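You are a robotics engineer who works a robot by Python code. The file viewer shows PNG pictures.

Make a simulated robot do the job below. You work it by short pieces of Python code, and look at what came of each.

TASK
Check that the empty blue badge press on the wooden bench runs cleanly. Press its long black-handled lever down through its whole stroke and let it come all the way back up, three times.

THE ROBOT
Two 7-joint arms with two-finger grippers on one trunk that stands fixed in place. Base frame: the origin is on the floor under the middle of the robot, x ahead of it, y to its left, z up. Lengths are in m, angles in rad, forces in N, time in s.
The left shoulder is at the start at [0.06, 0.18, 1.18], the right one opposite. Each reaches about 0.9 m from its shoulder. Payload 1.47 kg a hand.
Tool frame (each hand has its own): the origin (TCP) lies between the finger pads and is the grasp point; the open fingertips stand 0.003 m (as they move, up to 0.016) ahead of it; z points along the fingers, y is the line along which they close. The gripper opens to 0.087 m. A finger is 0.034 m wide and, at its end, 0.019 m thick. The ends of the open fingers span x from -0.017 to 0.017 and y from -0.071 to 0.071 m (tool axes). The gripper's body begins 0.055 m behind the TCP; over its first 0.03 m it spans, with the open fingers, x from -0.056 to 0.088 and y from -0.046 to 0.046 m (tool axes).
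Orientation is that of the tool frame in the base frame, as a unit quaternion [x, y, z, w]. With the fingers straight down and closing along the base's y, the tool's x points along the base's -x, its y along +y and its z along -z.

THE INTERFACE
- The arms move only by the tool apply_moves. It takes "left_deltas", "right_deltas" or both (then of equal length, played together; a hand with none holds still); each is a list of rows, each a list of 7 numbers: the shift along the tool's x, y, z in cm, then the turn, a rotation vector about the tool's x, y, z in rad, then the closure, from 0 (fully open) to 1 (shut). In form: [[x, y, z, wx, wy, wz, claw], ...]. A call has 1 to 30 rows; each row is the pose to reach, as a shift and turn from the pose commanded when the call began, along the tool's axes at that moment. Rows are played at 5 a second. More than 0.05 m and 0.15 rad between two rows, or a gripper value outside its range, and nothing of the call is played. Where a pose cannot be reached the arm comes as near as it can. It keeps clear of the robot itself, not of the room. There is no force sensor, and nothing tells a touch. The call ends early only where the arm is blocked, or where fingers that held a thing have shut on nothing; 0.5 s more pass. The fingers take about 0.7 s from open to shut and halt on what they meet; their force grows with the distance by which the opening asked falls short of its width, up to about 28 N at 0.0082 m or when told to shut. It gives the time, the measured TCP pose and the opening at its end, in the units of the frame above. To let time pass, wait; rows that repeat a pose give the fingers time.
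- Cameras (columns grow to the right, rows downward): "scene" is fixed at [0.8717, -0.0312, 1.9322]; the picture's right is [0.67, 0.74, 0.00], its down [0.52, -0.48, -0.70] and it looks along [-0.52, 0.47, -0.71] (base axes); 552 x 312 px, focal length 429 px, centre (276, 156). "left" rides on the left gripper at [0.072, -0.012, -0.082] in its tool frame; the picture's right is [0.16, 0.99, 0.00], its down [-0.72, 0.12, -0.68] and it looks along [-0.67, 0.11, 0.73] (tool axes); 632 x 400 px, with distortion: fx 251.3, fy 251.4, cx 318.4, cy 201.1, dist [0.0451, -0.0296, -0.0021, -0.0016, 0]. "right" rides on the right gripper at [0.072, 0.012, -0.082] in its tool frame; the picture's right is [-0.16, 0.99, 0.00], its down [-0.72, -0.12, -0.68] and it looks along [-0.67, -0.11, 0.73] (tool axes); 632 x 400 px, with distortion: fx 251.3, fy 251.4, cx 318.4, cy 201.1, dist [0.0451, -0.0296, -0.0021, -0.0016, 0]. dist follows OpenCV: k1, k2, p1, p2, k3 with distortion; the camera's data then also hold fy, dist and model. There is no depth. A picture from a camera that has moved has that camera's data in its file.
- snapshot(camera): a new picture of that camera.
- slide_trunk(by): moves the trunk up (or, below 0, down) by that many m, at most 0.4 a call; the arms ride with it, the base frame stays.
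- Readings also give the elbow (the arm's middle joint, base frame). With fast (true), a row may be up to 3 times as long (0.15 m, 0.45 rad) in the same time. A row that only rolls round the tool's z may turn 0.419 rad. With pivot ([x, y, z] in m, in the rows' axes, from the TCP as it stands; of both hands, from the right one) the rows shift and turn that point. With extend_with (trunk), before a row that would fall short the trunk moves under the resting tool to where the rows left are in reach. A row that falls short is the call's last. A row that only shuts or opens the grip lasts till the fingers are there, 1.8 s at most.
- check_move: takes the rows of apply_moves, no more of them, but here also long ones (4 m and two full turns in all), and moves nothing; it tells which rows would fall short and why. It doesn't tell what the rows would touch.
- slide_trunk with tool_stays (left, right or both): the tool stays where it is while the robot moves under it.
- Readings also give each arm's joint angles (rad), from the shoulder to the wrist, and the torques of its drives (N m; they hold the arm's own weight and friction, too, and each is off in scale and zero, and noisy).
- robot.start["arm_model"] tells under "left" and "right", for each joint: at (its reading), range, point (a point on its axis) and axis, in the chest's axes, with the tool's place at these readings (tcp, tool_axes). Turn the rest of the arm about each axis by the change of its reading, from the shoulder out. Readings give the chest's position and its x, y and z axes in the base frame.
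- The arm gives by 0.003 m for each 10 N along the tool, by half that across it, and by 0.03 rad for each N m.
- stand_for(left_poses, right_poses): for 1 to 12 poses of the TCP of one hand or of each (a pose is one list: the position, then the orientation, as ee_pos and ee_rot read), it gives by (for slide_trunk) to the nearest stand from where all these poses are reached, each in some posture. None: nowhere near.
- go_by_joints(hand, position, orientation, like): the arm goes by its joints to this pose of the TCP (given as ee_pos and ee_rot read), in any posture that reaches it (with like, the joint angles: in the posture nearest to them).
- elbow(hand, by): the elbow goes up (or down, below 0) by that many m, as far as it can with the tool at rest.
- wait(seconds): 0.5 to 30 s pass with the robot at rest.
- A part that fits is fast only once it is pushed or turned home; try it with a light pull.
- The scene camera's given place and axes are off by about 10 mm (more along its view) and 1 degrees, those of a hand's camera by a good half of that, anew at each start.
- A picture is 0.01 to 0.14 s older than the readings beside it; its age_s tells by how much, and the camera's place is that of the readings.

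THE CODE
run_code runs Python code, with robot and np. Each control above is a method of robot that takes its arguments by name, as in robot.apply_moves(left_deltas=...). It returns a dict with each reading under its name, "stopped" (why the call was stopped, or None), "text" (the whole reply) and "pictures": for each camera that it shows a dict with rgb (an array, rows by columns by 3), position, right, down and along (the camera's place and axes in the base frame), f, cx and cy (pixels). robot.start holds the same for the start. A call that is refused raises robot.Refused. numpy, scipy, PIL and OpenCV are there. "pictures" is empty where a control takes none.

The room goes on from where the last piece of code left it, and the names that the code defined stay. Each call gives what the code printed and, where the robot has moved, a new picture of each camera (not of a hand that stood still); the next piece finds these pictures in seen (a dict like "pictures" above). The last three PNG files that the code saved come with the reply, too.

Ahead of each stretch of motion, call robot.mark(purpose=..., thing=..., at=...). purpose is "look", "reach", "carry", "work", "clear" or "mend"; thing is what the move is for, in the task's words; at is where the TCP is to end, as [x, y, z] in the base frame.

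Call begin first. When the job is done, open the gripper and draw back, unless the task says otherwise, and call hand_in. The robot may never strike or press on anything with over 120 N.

Request:
begin()

```text
The code runs in /workdir/runs/start0.
time: 0.0
left_ee_pos: [0.2966, 0.358, 1.5266]
left_ee_rot: [0.0, 1.0, 0.001, 0.0]
left_gripper_width: 0.0867
left_joint angles: [1.068, -0.305, 0.682, 1.229, -0.145, 2.011, -0.466]
left_joint torques: [-1.51, -7.17, 1.26, -6.63, 0.0, -0.06, 0.02]
left_elbow: [0.0423, 0.2248, 1.5413]
right_ee_pos: [0.3921, 0.03, 1.434]
right_ee_rot: [0.0, 1.0, 0.0, -0.001]
right_gripper_width: 0.0869
right_joint angles: [-0.681, 0.305, 0.176, 1.346, -0.284, 1.758, 0.841]
right_joint torques: [-4.24, -9.87, 2.8, -7.52, -0.03, -0.11, -0.18]
right_elbow: [0.1685, -0.2062, 1.5264]
trunk travel left (down, up): [-0.179, 0.051]
chest position: [0.0299, -0.0006, 1.1798]
chest axes: [[1.0, 0.0002, 0.0], [-0.0002, 1.0, 0.0], [0.0, 0.0, 1.0]]
at 0 s; pictures: scene, right, left
```

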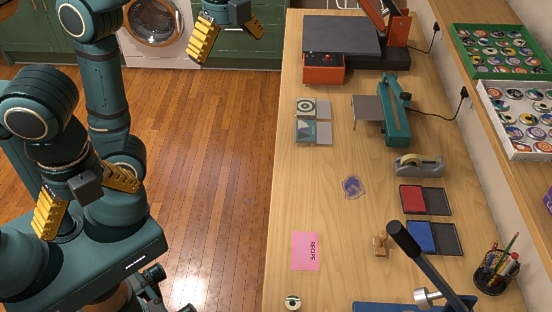

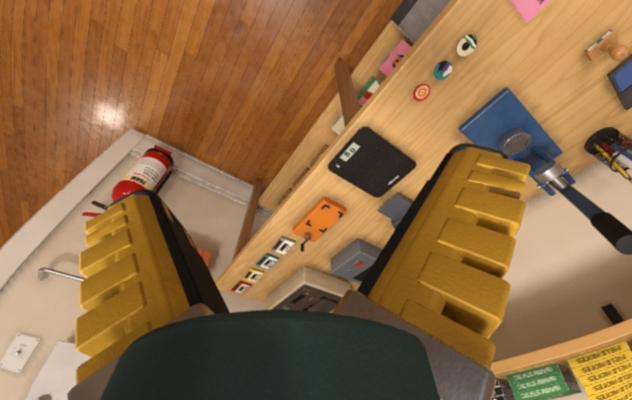

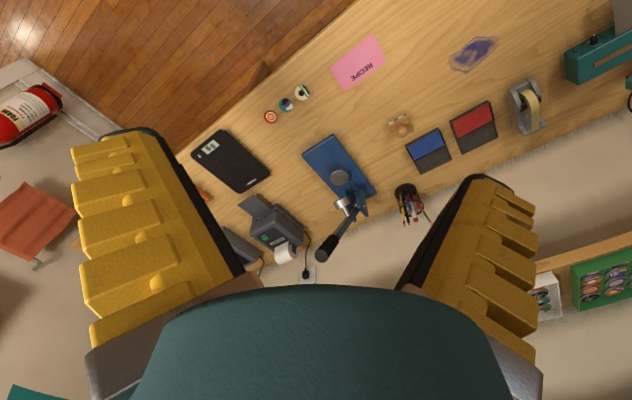

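```python
from PIL import Image
import cv2, json
S=robot.start
print(S.keys())
for k,v in S['pictures'].items():
    print(k,{a:b for a,b in v.items() if a!='rgb'})
print(S['arm_model'])
def up(pic,name,box=None,s=3):
    im=Image.fromarray(pic['rgb'])
    if box: im=im.crop(box)
    im=im.resize((im.width*s,im.height*s),Image.BICUBIC); im.save(name)
up(S['pictures']['scene'],'a.png',(330,190,552,312),6)
up(S['pictures']['right'],'b.png',(432,60,632,280),5)
up(S['pictures']['left'],'c.png',(270,110,430,290),6)
```

```text
dict_keys(['stopped', 'text', 'time', 'left_ee_pos', 'left_ee_rot', 'left_gripper_width', 'left_joint angles', 'left_joint torques', 'left_elbow', 'right_ee_pos', 'right_ee_rot', 'right_gripper_width', 'right_joint angles', 'right_joint torques', 'right_elbow', 'trunk travel left (down, up)', 'chest position', 'chest axes', 'pictures', 'arm_model'])
scene {'position': array([ 0.8717, -0.0312,  1.9322]), 'right': array([0.6739, 0.7388, 0.    ]), 'down': array([ 0.5242, -0.4782, -0.7046]), 'along': array([-0.5206,  0.4749, -0.7096]), 'f': 428.6, 'cx': 276.0, 'cy': 156.0, 'age_s': 0.07}
right {'position': array([0.3204, 0.0419, 1.5168]), 'right': array([ 0.1594,  0.9872, -0.001 ]), 'down': array([ 0.724 , -0.1163,  0.6799]), 'along': array([ 0.6711, -0.1091, -0.7333]), 'f': 251.3, 'cx': 318.4, 'cy': 201.1, 'fy': 251.4, 'dist': array([ 0.0451, -0.0296, -0.0021, -0.0016,  0.    ]), 'model': 'radial', 'age_s': 0.028}
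left {'position': array([0.2251, 0.3463, 1.6092]), 'right': array([-1.594e-01,  9.872e-01, -8.000e-04]), 'down': array([0.7227, 0.1172, 0.6812]), 'along': array([ 0.6725,  0.108 , -0.7322]), 'f': 251.3, 'cx': 318.4, 'cy': 201.1, 'fy': 251.4, 'dist': array([ 0.0451, -0.0296, -0.0021, -0.0016,  0.    ]), 'model': 'radial', 'age_s': 0.027}
{'left': {'at': [1.06762, -0.30526, 0.68312, 1.22958, -0.14521, 2.00992, -0.46565], 'range': [[-2.25147, 2.25147], [-1.46608, 2.05949], [-2.56563, 2.56563], [0.03491, 2.56563], [-2.86234, 2.86234], [-2.00713, 2.00713], [-3.00197, 3.00197]], 'point': [[0.03, 0.1229, -0.1556], [0.03, 0.1797, 0.0], [0.0142, 0.1884, 0.1077], [0.0114, 0.2238, 0.3628], [0.0818, 0.2653, 0.4421], [0.2666, 0.3581, 0.5393], [0.2666, 0.3581, 0.4693]], 'axis': [[0.0, 0.3429, 0.9394], [-0.8761, 0.453, -0.1653], [0.1449, -0.0797, -0.9862], [-0.3892, 0.9118, -0.1309], [-0.8087, -0.4063, -0.4253], [-0.4489, 0.8936, 0.0], [-0.0002, -0.0001, 1.0]], 'slides': [False, False, False, False, False, False, False], 'tcp': [0.2666, 0.3581, 0.3469], 'tool_axes': [[-1.0, 0.0001, -0.0002], [0.0001, 1.0, 0.0001], [0.0002, 0.0001, -1.0]]}, 'right': {'at': [-0.68033, 0.30631, 0.17698, 1.34495, -0.28414, 1.75807, 0.84038], 'range': [[-2.25147, 2.25147], [-1.46608, 2.05949], [-2.56563, 2.56563], [0.03491, 2.56563], [-2.86234, 2.86234], [-2.00713, 2.00713], [-3.00197, 3.00197]], 'point': [[0.03, -0.1229, -0.1556], [0.03, -0.1797, 0.0], [0.0556, -0.1959, 0.1049], [0.1386, -0.2044, 0.3486], [0.2124, -0.1378, 0.404], [0.3622, 0.0294, 0.4466], [0.3622, 0.0294, 0.3766]], 'axis': [[0.0, 0.3429, -0.9394], [-0.629, 0.7303, 0.2666], [0.2344, -0.1488, 0.9607], [-0.7497, 0.6015, 0.2761], [0.6557, 0.7317, 0.1863], [-0.7448, 0.6673, 0.0006], [-0.0004, 0.0005, -1.0]], 'slides': [False, False, False, False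, False, False, False], 'tcp': [0.3622, 0.0295, 0.2542], 'tool_axes': [[-1.0, 0.0003, 0.0004], [0.0003, 1.0, 0.0005], [-0.0004, 0.0005, -1.0]]}}
at 0 s; pictures: a.png, b.png, c.png
```

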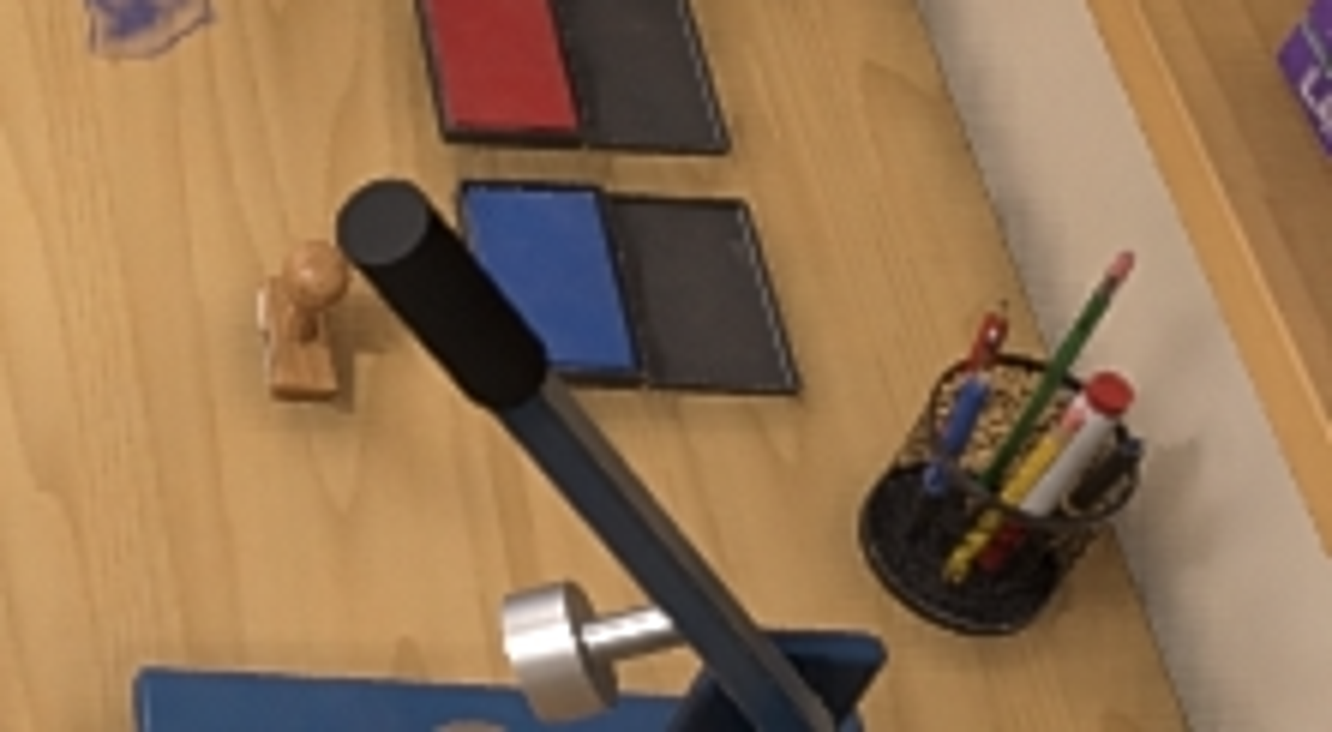

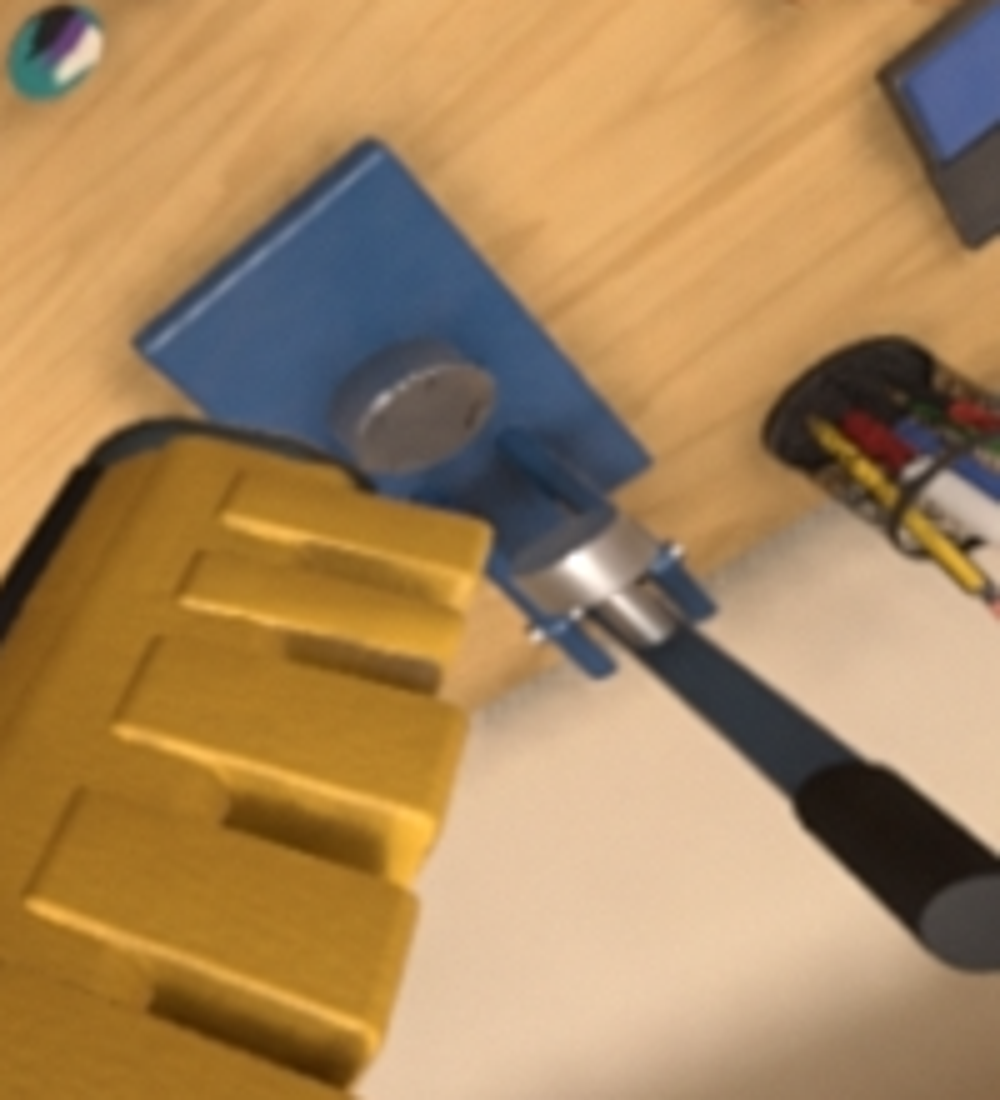

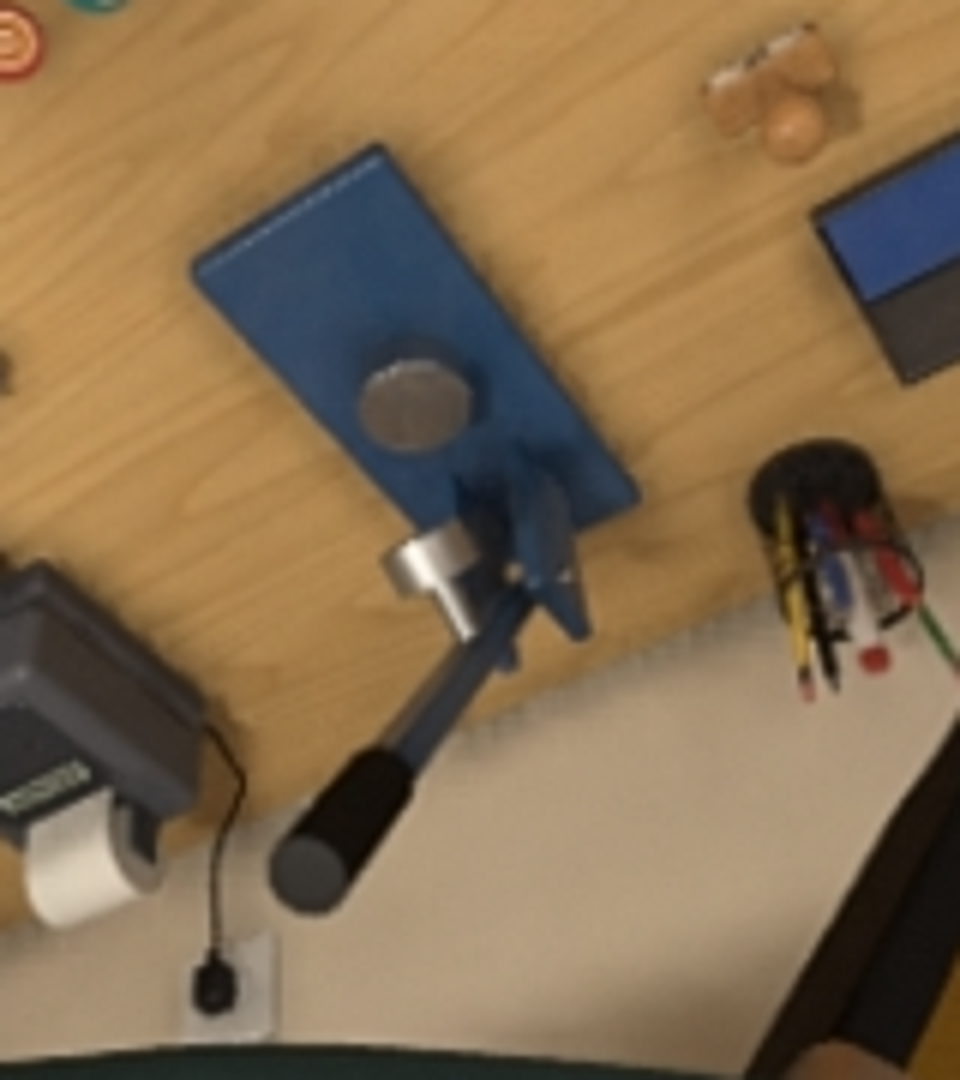

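```python
from scipy.spatial.transform import Rotation as Rot
np.set_printoptions(precision=4,suppress=True)
def ray(p,uv):
    K=np.array([[p['f'],0,p['cx']],[0,p.get('fy',p['f']),p['cy']],[0,0,1]])
    d=np.array(p.get('dist',np.zeros(5)),float)
    n=cv2.undistortPoints(np.array([[uv]],float),K,d)[0,0]
    v=n[0]*np.array(p['right'])+n[1]*np.array(p['down'])+np.array(p['along'])
    return np.array(p['position']),v/np.linalg.norm(v)
def proj(p,X):
    X=np.atleast_2d(X)-p['position']
    c=np.stack([X@p['right'],X@p['down'],X@p['along']],1)
    K=np.array([[p['f'],0,p['cx']],[0,p.get('fy',p['f']),p['cy']],[0,0,1]])
    d=np.array(p.get('dist',np.zeros(5)),float)
    return cv2.projectPoints(c,np.zeros(3),np.zeros(3),K,d)[0][:,0]
def tri(obs):
    A=np.zeros((3,3));b=np.zeros(3);R=[]
    for p,uv in obs:
        o,v=ray(p,uv);M=np.eye(3)-np.outer(v,v);A+=M;b+=M@o;R.append((o,M))
    X=np.linalg.solve(A,b)
    return X,[round(float(np.linalg.norm(M@(X-o))),4) for o,M in R]
def onz(p,uv,z):
    o,v=ray(p,uv);return o+v*(z-o[2])/v[2]
P0=S['pictures'];sc,ri,le=P0['scene'],P0['right'],P0['left']
F={'cap':[(sc,(393.8,227)),(ri,(627,244.4)),(le,(321.5,255.8))],
'capRL':[(ri,(627,244.4)),(le,(321.5,255.8))],
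'hbase':[(sc,(330+505/6,190+368/6)),(ri,(432+850/5,60+805/5)),(le,(270+382/6,110+780/6))],
'FL':[(sc,(353.6,302.3)),(ri,(506.4,89.4)),(le,(333.3,135.8))],
'FL2':[(ri,(506.4,89.4)),(le,(333.3,135.8))],
'FR':[(ri,(461,130)),(le,(302.7,155.7))],
'RL':[(ri,(562.4,152.4)),(le,(376.7,192.8))],
'pinL':[(ri,(567,170)),(le,(364.5,206))],
'die':[(ri,(432+424/5,60+418/5)),(le,(270+414/6,110+405/6))],
'ram':[(sc,(330+560/6,190+650/6)),(ri,(432+585/5,60+562/5)),(le,(270+430/6,110+558/6))],
'badge':[(sc,(292.5,302.5)),(ri,(467,45)),(le,(303,92))],
'stamp':[(sc,(330+315/6,190+275/6)),(le,(270+795/6,110+130/6))],
}
for k,o in F.items(): print(k,*tri(o))
```

```text
cap [0.6773 0.4296 1.2944] [0.0029, 0.0042, 0.0053]
capRL [0.6668 0.4236 1.3004] [0.0024, 0.0024]
hbase [0.7149 0.4677 1.2186] [0.0031, 0.0054, 0.0063]
FL [0.6213 0.4653 0.8614] [0.006, 0.002, 0.0076]
FL2 [0.6117 0.4565 0.877 ] [0.0024, 0.0024]
FR [0.6996 0.3683 0.8825] [0.0041, 0.0041]
RL [0.8155 0.6657 0.8879] [0.0044, 0.0044]
pinL [0.7893 0.5955 0.996 ] [0.0026, 0.0026]
die [0.7412 0.5007 0.9212] [0.0038, 0.0038]
ram [0.7586 0.5121 1.0313] [0.0036, 0.006, 0.0073]
badge [0.5075 0.352  0.8466] [0.0063, 0.003, 0.0091]
stamp [0.5557 0.6661 0.894 ] [0.005, 0.005]
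at 0 s; pictures: none, as the robot has not moved
```

```python
up(sc,'a.png',(0,0,290,260),4)
up(le,'b.png',None,2)
up(ri,'c.png',None,2)
```

```text
at 0 s; pictures: a.png, b.png, c.png
```

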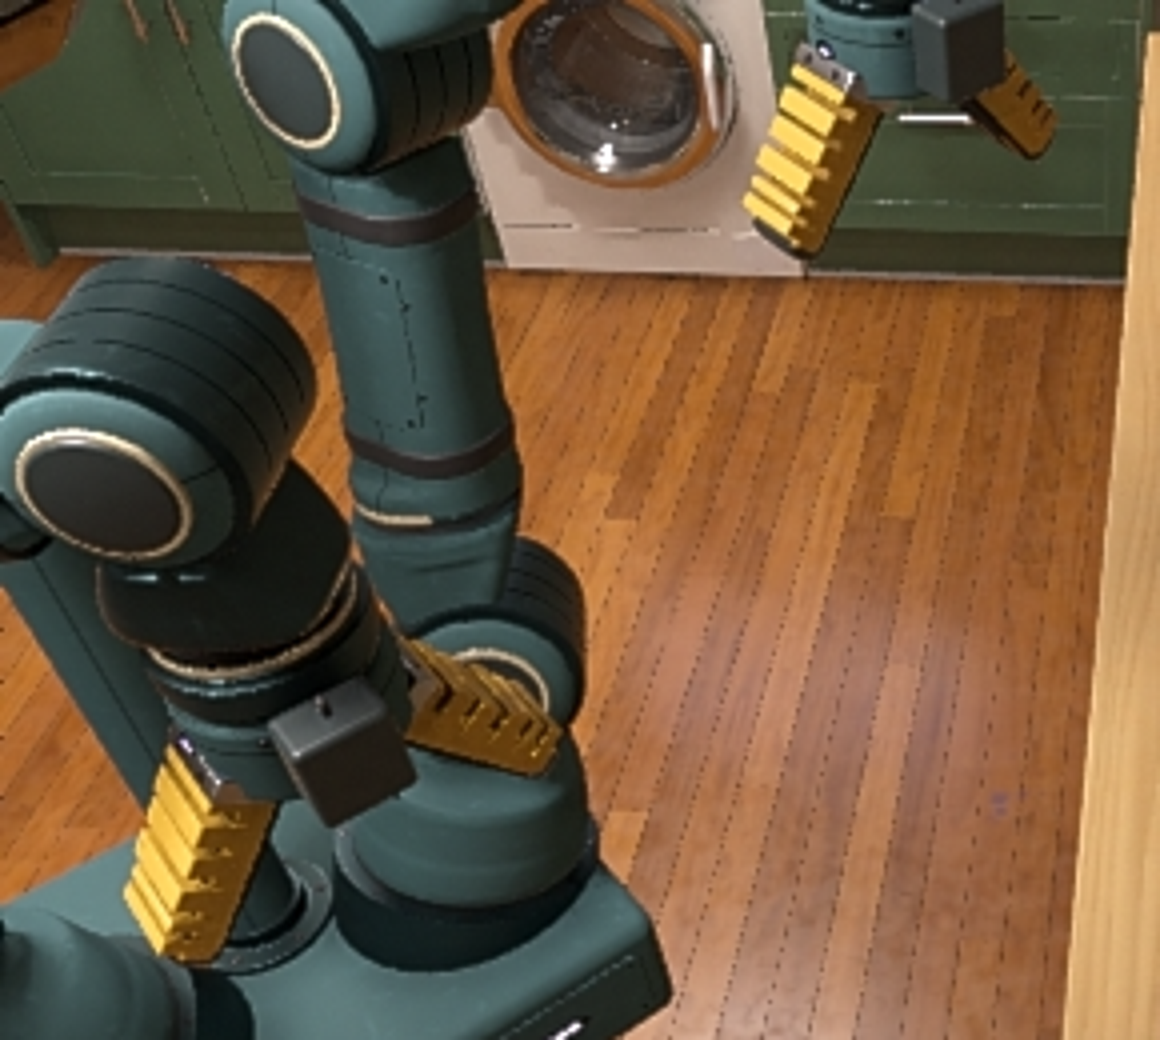

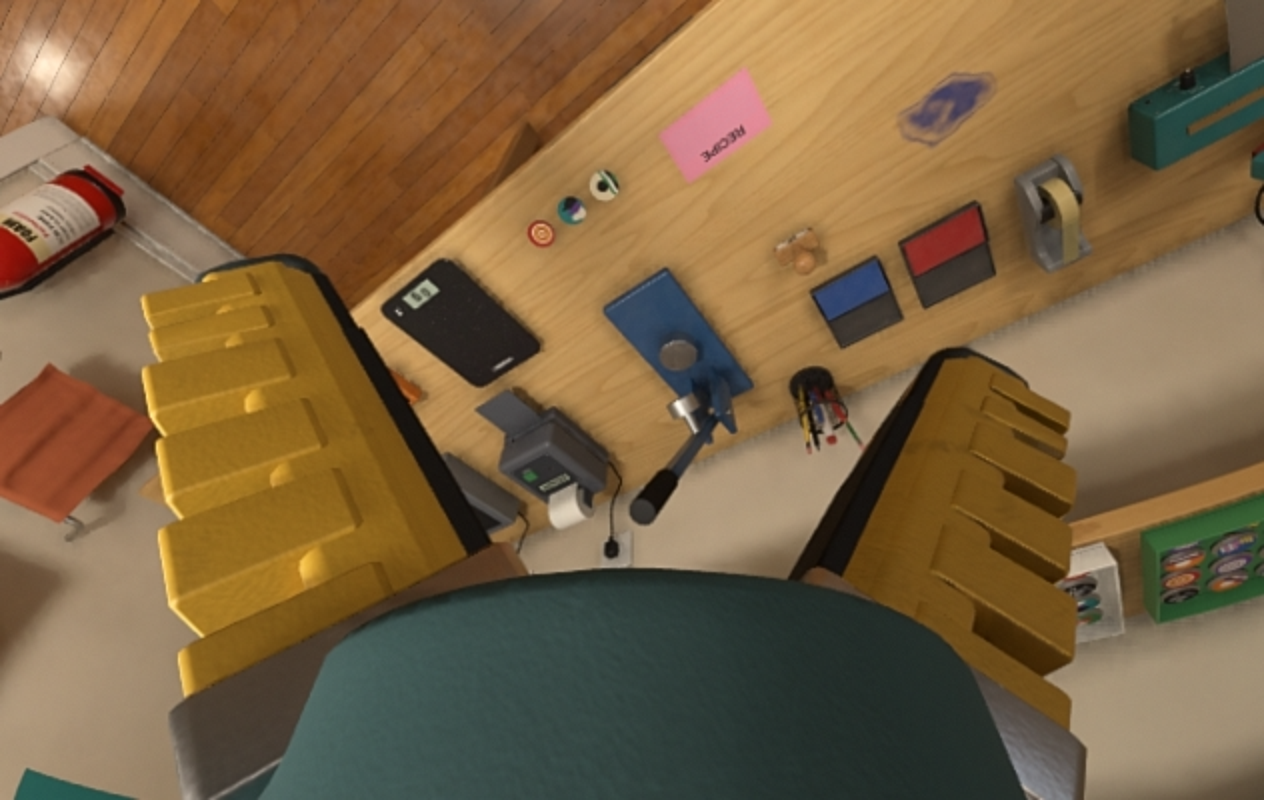

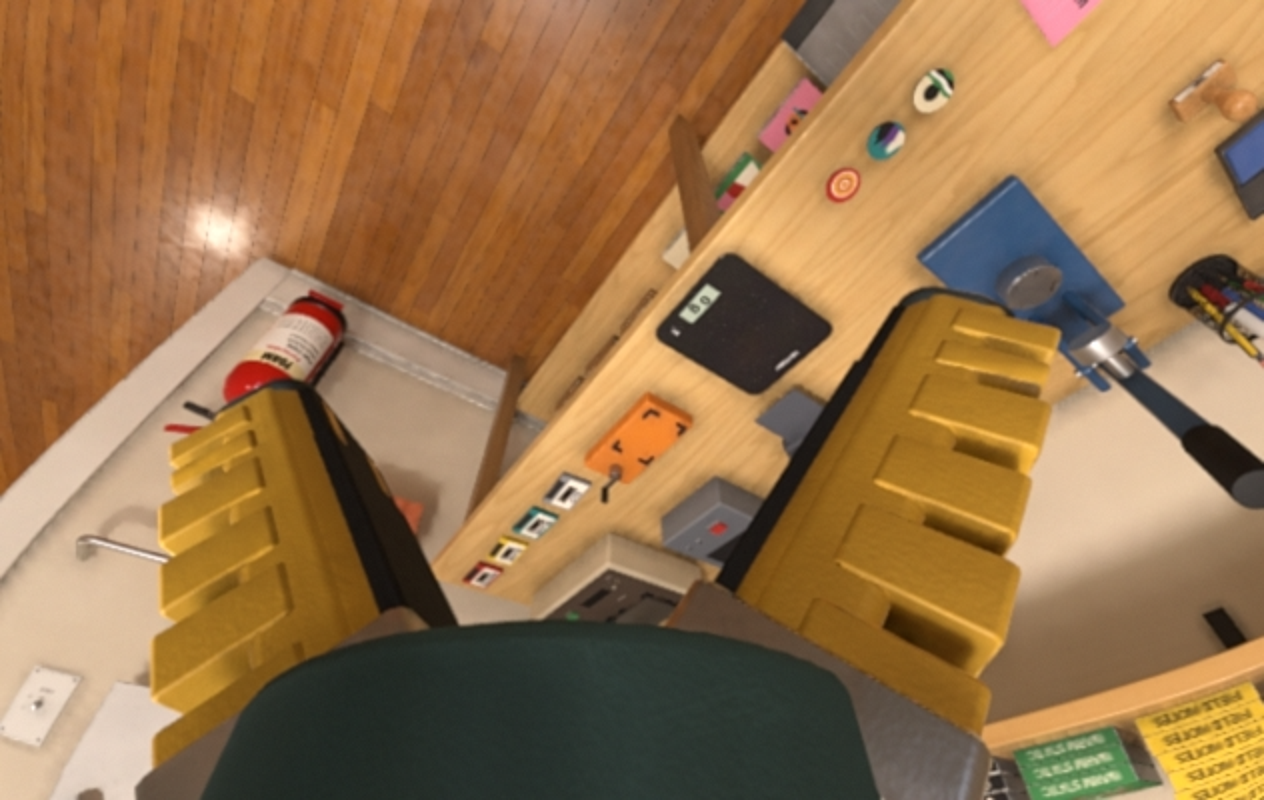

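```python
up(sc,'a.png',(270,160,480,312),6)
up(le,'b.png',(245,20,515,200),5)
up(ri,'c.png',(320,0,632,210),4)
```

```text
at 0 s; pictures: a.png, b.png, c.png
```

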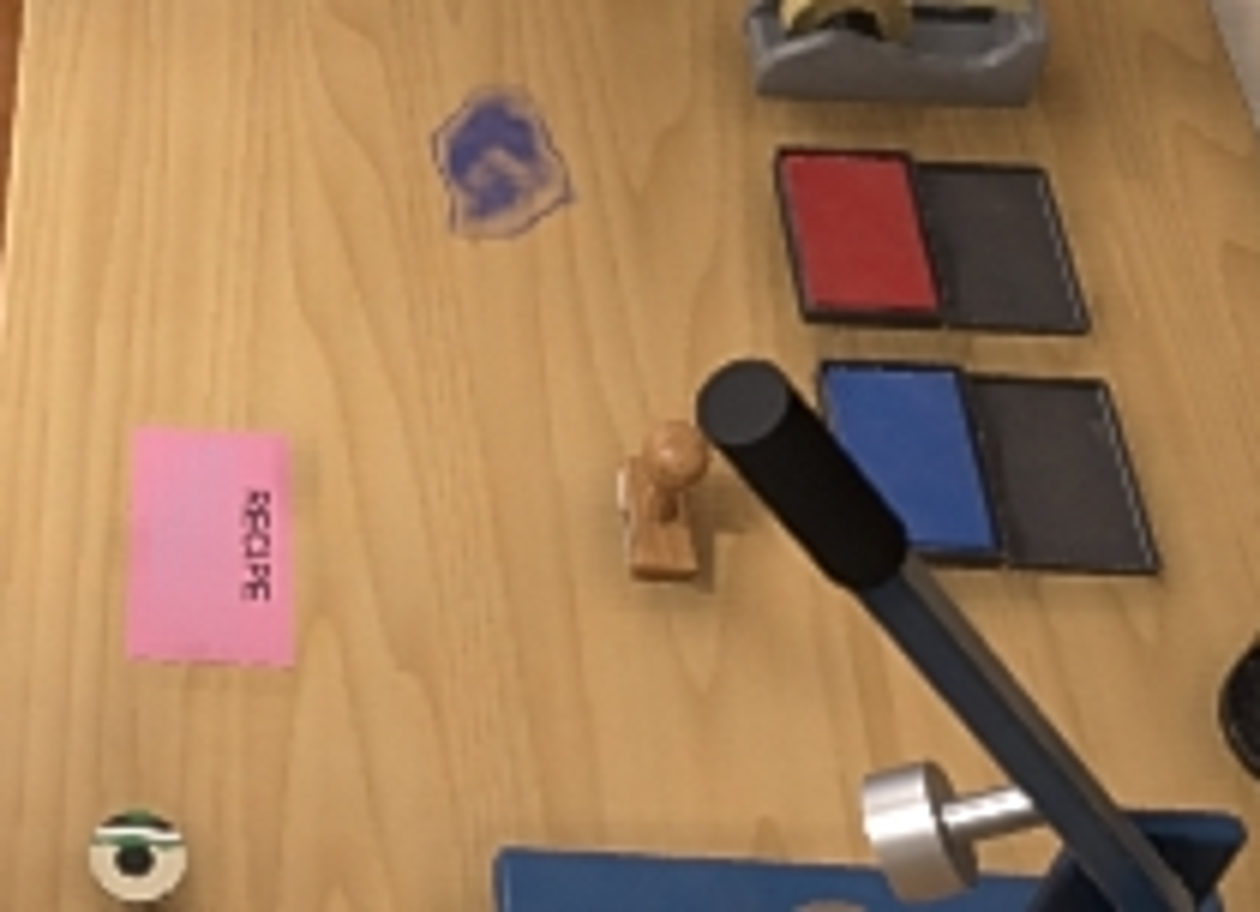

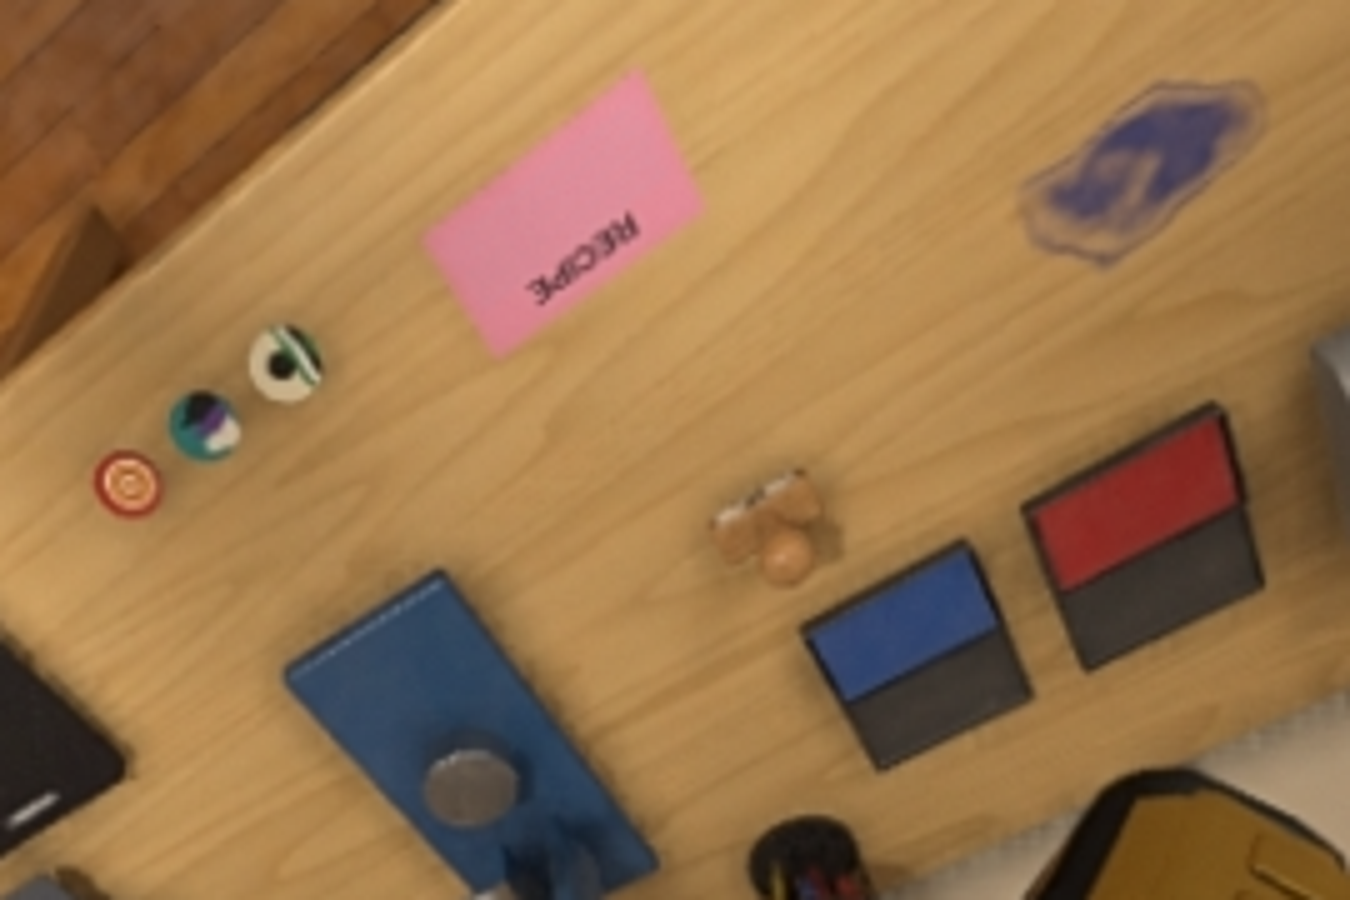

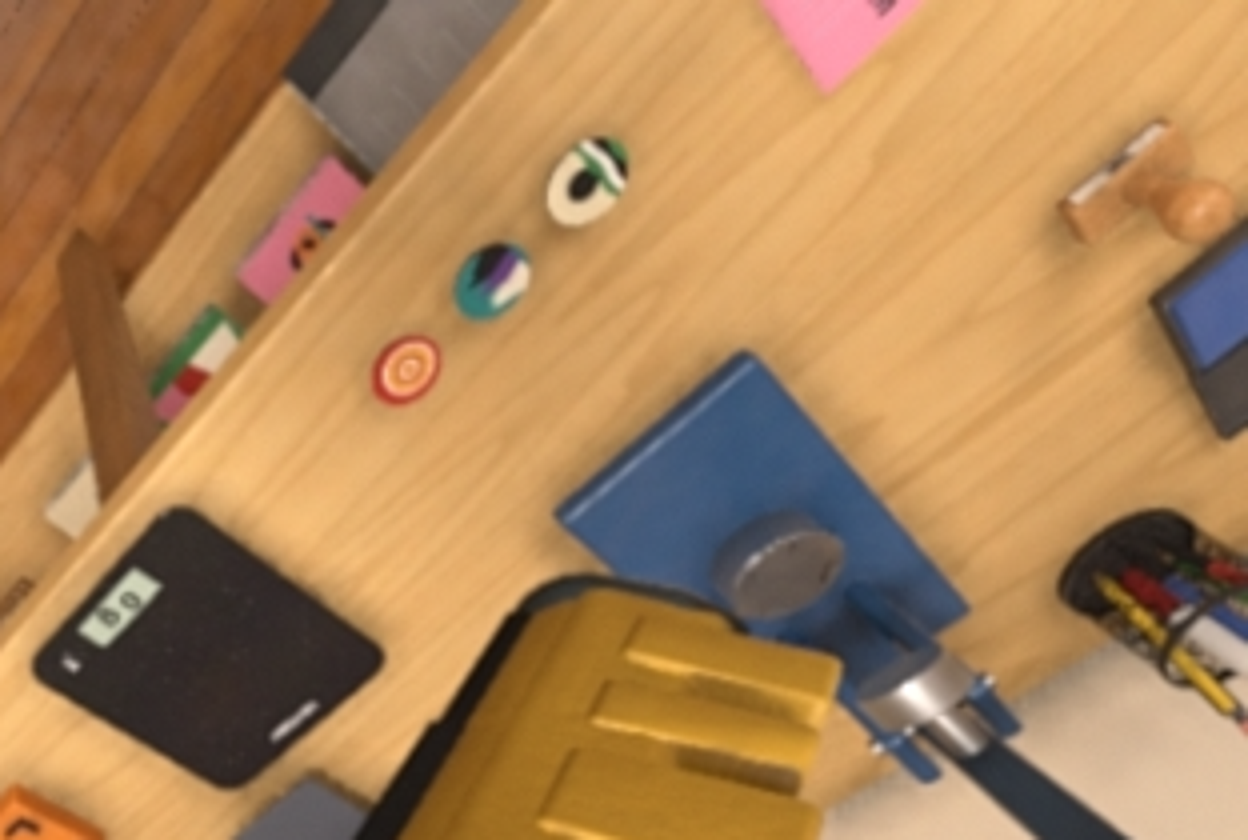

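```python
from scipy.optimize import least_squares
s_=lambda x,y:('sc',(270+x/6,160+y/6))
l_=lambda x,y:('le',(245+x/5,20+y/5))
r_=lambda x,y:('ri',(320+x/4,y/4))
views={'sc':(sc,'scene'),'le':(le,'left'),'ri':(ri,'right')}
OBS={
'card1':[s_(133,426),l_(637,66)],'card2':[s_(291,432),l_(706,211)],
'card3':[s_(295,668),l_(498,360),r_(827,95)],'card4':[s_(126,660),l_(421,238)],
'b1':[s_(134,859),l_(282,366),r_(583,185)],
'b2':[l_(205,426),r_(492,281)],'b3':[l_(128,484),r_(407,370)],
'stamp':[s_(675,454),l_(786,558),r_(1200,211)],
'pad1':[s_(1162,573),l_(881,772),r_(1226,440)],'pad2':[s_(1106,381),l_(1033,697)],
'pad3':[s_(1091,332),l_(1089,672)],'pad4':[s_(1044,166),l_(1265,586)],
'stain':[s_(573,200),l_(1104,265)],
'logo':[l_(34,811),r_(295,721)],
'FL':[s_(503,852),l_(442,583),r_(749,364)],
'FR':[l_(290,681),r_(567,521)],
'RL':[l_(659,866),r_(970,608)],
'die':[l_(471,788),r_(789,574)],
'cap':[s_(743,402),('ri',(627,244.4)),('le',(321.5,255.8))],
'pinL':[r_(987,681),('le',(364.5,206))],
'leg':[l_(92,205),r_(80,230)],
}
def corr(p,d):
    M=np.stack([p['right'],p['down'],p['along']],1)
    q=dict(p);q['position']=p['position']+M@d[:3]
    M=M@Rot.from_rotvec(d[3:]).as_matrix()
    q['right'],q['down'],q['along']=M.T
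    return q
cams=['scene','left','right']
def BA(OBS,extra=None):
    names=list(OBS)
    X0=np.array([tri([(views[v][0],uv) for v,uv in OBS[n]])[0] for n in names])
    def un(x):
        D={c:x[6*i:6*i+6] for i,c in enumerate(cams)}
        return D,{v:corr(p,D[c]) for v,(p,c) in views.items()},dict(zip(names,x[18:].reshape(-1,3)))
    def res(x):
        D,V,X=un(x);r=[]
        for c in cams:
            k=1 if c=='scene' else .55
            r+=list(D[c][:3]/(np.array([.007,.007,.012 if c=='scene' else .008])*k))+list(D[c][3:]/(.012*k))
        for n in names:
            for v,uv in OBS[n]: r+=list((proj(V[v],X[n])[0]-uv)/.5)
        zs=np.array([X[n][2] for n in ['card1','card2','card3','card4','stain']]);r+=list((zs-zs.mean())/.0005);zb=zs.mean()
        for g in (['FL','FR','RL'],['pad1','pad2','pad3','pad4'],['b1','b2','b3']):
            zs=np.array([X[n][2] for n in g]);r+=list((zs-zs.mean())/.001)
        r.append((X['b1'][2]-zb-.005)/.003)
        r.append(X['leg'][2]/.02)
        a=X['FR']-X['FL'];b=X['RL']-X['FL'];r.append(a@b/np.linalg.norm(a)/np.linalg.norm(b)/.015)
        if extra: r+=extra(X)
        return np.array(r)
    o=least_squares(res,np.r_[np.zeros(18),X0.ravel()],loss='soft_l1',x_scale=.01)
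    D,V,X=un(o.x)
    print('cost',o.cost,D)
    for n in names: print(n,X[n],[np.round(proj(V[v],X[n])[0]-uv,1).tolist() for v,uv in OBS[n]])
    return D,V,X
D,V,X=BA(OBS)
u=X['RL']-X['FL'];u[2]=0;print(np.linalg.norm(u),np.linalg.norm(X['FR']-X['FL']));u/=np.linalg.norm(u);print(u,np.degrees(np.arctan2(u[1],u[0])))
w=np.array([u[1],-u[0],0])
pinR=onz(V['ri'],r_(878,748)[1],X['pinL'][2]);piv=(pinR+X['pinL'])/2
print(pinR,piv)
for n in ['FL','FR','RL','die','cap','pinL']: d=X[n]-piv;print(n,d@u,d@w,d[2])
```

```text
cost 7.872615924833647 {'scene': array([-0.0003, -0.0001, -0.001 ,  0.0078, -0.0172, -0.0064]), 'left': array([-0.0009,  0.0006,  0.0006, -0.0075, -0.0012, -0.002 ]), 'right': array([ 0.0007, -0.0007, -0.0009,  0.0006, -0.0022,  0.0026])}
card1 [0.3348 0.4958 0.8705] [[0.1, 0.2], [0.1, -0.1]]
card2 [0.3901 0.5514 0.8705] [[0.0, 0.4], [0.2, -0.1]]
card3 [0.4813 0.461  0.8704] [[-0.1, -0.5], [0.2, -0.1], [-0.2, 0.2]]
card4 [0.4271 0.4051 0.8704] [[-0.0, -0.2], [-0.1, 0.1]]
b1 [0.5027 0.3396 0.8758] [[-0.0, -0.1], [0.0, 0.0], [-0.1, 0.0]]
b2 [0.5442 0.2987 0.8759] [[-0.0, 0.1], [-0.0, -0.1]]
b3 [0.5872 0.2557 0.876 ] [[0.2, 0.1], [-0.2, -0.1]]
stamp [0.5436 0.6437 0.9312] [[-0.0, -0.2], [0.1, 0.1], [-0.2, -0.0]]
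pad1 [0.7198 0.801  0.8739] [[-0.0, -0.4], [-0.2, -0.1], [0.0, 0.2]]
pad2 [0.6422 0.8765 0.8744] [[-0.0, 0.4], [0.2, -0.1]]
pad3 [0.6184 0.9014 0.874 ] [[0.1, -0.5], [-0.4, -0.0]]
pad4 [0.541  0.9776 0.8744] [[0.1, 0.3], [0.1, -0.1]]
stain [0.3831 0.7727 0.8704] [[-0.3, -0.1], [0.1, 0.3]]
logo [0.8423 0.1963 0.8905] [[0.0, -0.0], [0.0, 0.0]]
FL [0.6121 0.4529 0.8913] [[0.0, 0.6], [-0.3, -0.1], [0.6, -0.1]]
FR [0.7    0.3673 0.8912] [[-0.2, 0.0], [0.1, -0.0]]
RL [0.8183 0.6646 0.8912] [[0.0, -0.1], [0.0, 0.1]]
die [0.7424 0.4995 0.926 ] [[-0.0, 0.0], [-0.0, -0.0]]
cap [0.6675 0.4225 1.3028] [[0.1, 0.1], [0.1, -0.1], [-0.2, 0.0]]
pinL [0.7925 0.5944 0.9982] [[0.0, 0.1], [0.0, -0.1]]
leg [ 0.6951  0.0971 -0.0047] [[-0.1, 0.3], [-0.0, -0.3]]
0.29560572768654564 0.12264826079999024
[0.6978 0.7163 0.    ] 45.75000273396457
[0.8393 0.5487 0.9982] [0.8159 0.5716 0.9982]
FL -0.2272746971983133 -0.06319451664380883 -0.10692420452435636
FR -0.2271784907919133 0.05945363956917432 -0.10705226367268095
RL 0.06833103048823232 -0.06319451664380885 -0.10699522332778433
die -0.10285812251487857 -0.0023597174102134443 -0.0721976789043306
cap -0.21027391868510378 -0.0022931983018553525 0.30461630096321923
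pinL 1.1009519058619642e-05 -0.03270570034835497 0.0
at 0 s; pictures: none, as the robot has not moved
```

```python
Z=np.array([0,0,1.])
piv=piv-0.002*w
def er(th): return -u*np.cos(th)+Z*np.sin(th)      # outward along lever
def et(th): return -u*np.sin(th)-Z*np.cos(th)      # pressing direction
def circ(c,ax,r,n=40):
    a=np.cross(ax,w) if abs(ax@w)<.9 else np.cross(ax,Z);a/=np.linalg.norm(a);b=np.cross(ax,a)
    t=np.linspace(0,2*np.pi,n);return c+r*(np.outer(np.cos(t),a)+np.outer(np.sin(t),b))
def model(th,L=.370,rh=.0145,hl=.105,ramd=.072):
    return [circ(piv+L*er(th),er(th),rh),circ(piv+(L-hl)*er(th),er(th),rh),np.linspace(piv,piv+L*er(th),10),
     circ(piv+.103*er(th)+ramd*et(th),et(th),.03),circ(piv+.103*er(th)+(ramd-.025)*et(th),et(th),.03),circ(piv-.103*u-.072*Z,Z,.03),np.linspace(piv-.033*w,piv+.033*w,3)]
def ov(p,curves,name,box,s):
    im=np.array(Image.fromarray(p['rgb']).crop(box).resize(((box[2]-box[0])*s,(box[3]-box[1])*s),Image.BICUBIC))
    for c in curves:
        ok=((c-p['position'])@p['along'])>0.02
        if ok.sum()<2: continue
        q=(proj(p,c[ok])-box[:2])*s
        cv2.polylines(im,[np.round(q).astype(np.int32)],False,(0,255,0),1,cv2.LINE_AA)
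    Image.fromarray(im).save(name)
th0=np.radians(55.4)
ov(V['sc'],model(th0),'a.png',(370,205,500,312),8)
ov(V['le'],model(th0),'b.png',(295,150,395,275),8)
ov(V['ri'],model(th0),'c.png',(490,120,632,260),7)
def grip(th,psi,r=.325,beta=np.radians(12),opt=1,back=0,off=0):
    z=-np.cos(psi)*er(th)+np.sin(psi)*w;x=np.sin(psi)*er(th)+np.cos(psi)*w
    z0=z.copy()
    z=np.cos(beta)*z+np.sin(beta)*et(th)
    x=x*opt;R=np.stack([x,np.cross(z,x),z],1)
    return piv+r*er(th)-back*z+off*et(th),R
def cur(r): return np.array(r['left_ee_pos']),Rot.from_quat(r['left_ee_rot']).as_matrix()
def rows(base,poses,cl):
    p0,R0=base;cl=np.broadcast_to(cl,len(poses))
    return [[*map(float,R0.T@(p-p0)*100),*map(float,Rot.from_matrix(R0.T@R).as_rotvec()),float(c)] for (p,R),c in zip(poses,cl)]
for opt in (1,-1):
  for psi in (30,45,60,75):
    ps=np.radians(psi)
    P=[grip(th0,ps,opt=opt,back=.09)]+[grip(t,ps,opt=opt) for t in np.radians([58,40,20,-4])]
    r=robot.check_move(left_deltas=rows(cur(S),P,0))
    print(opt,psi,r['text'])
```

```text
1 30 every row is in reach
1 45 every row is in reach
1 60 every row is in reach
1 75 every row is in reach
-1 30 left hand would fall short: row 5 (row 5: joint 5 at its end (1 is at the shoulder); short by 0.086 m and 0.262 rad; another posture of the arm reaches the last pose; with extend_with the robot looks for a place from which the rows are in reach)
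-1 45 every row is in reach
-1 60 every row is in reach
-1 75 every row is in reach
at 0 s; pictures: scene, a.png, b.png, c.png
```

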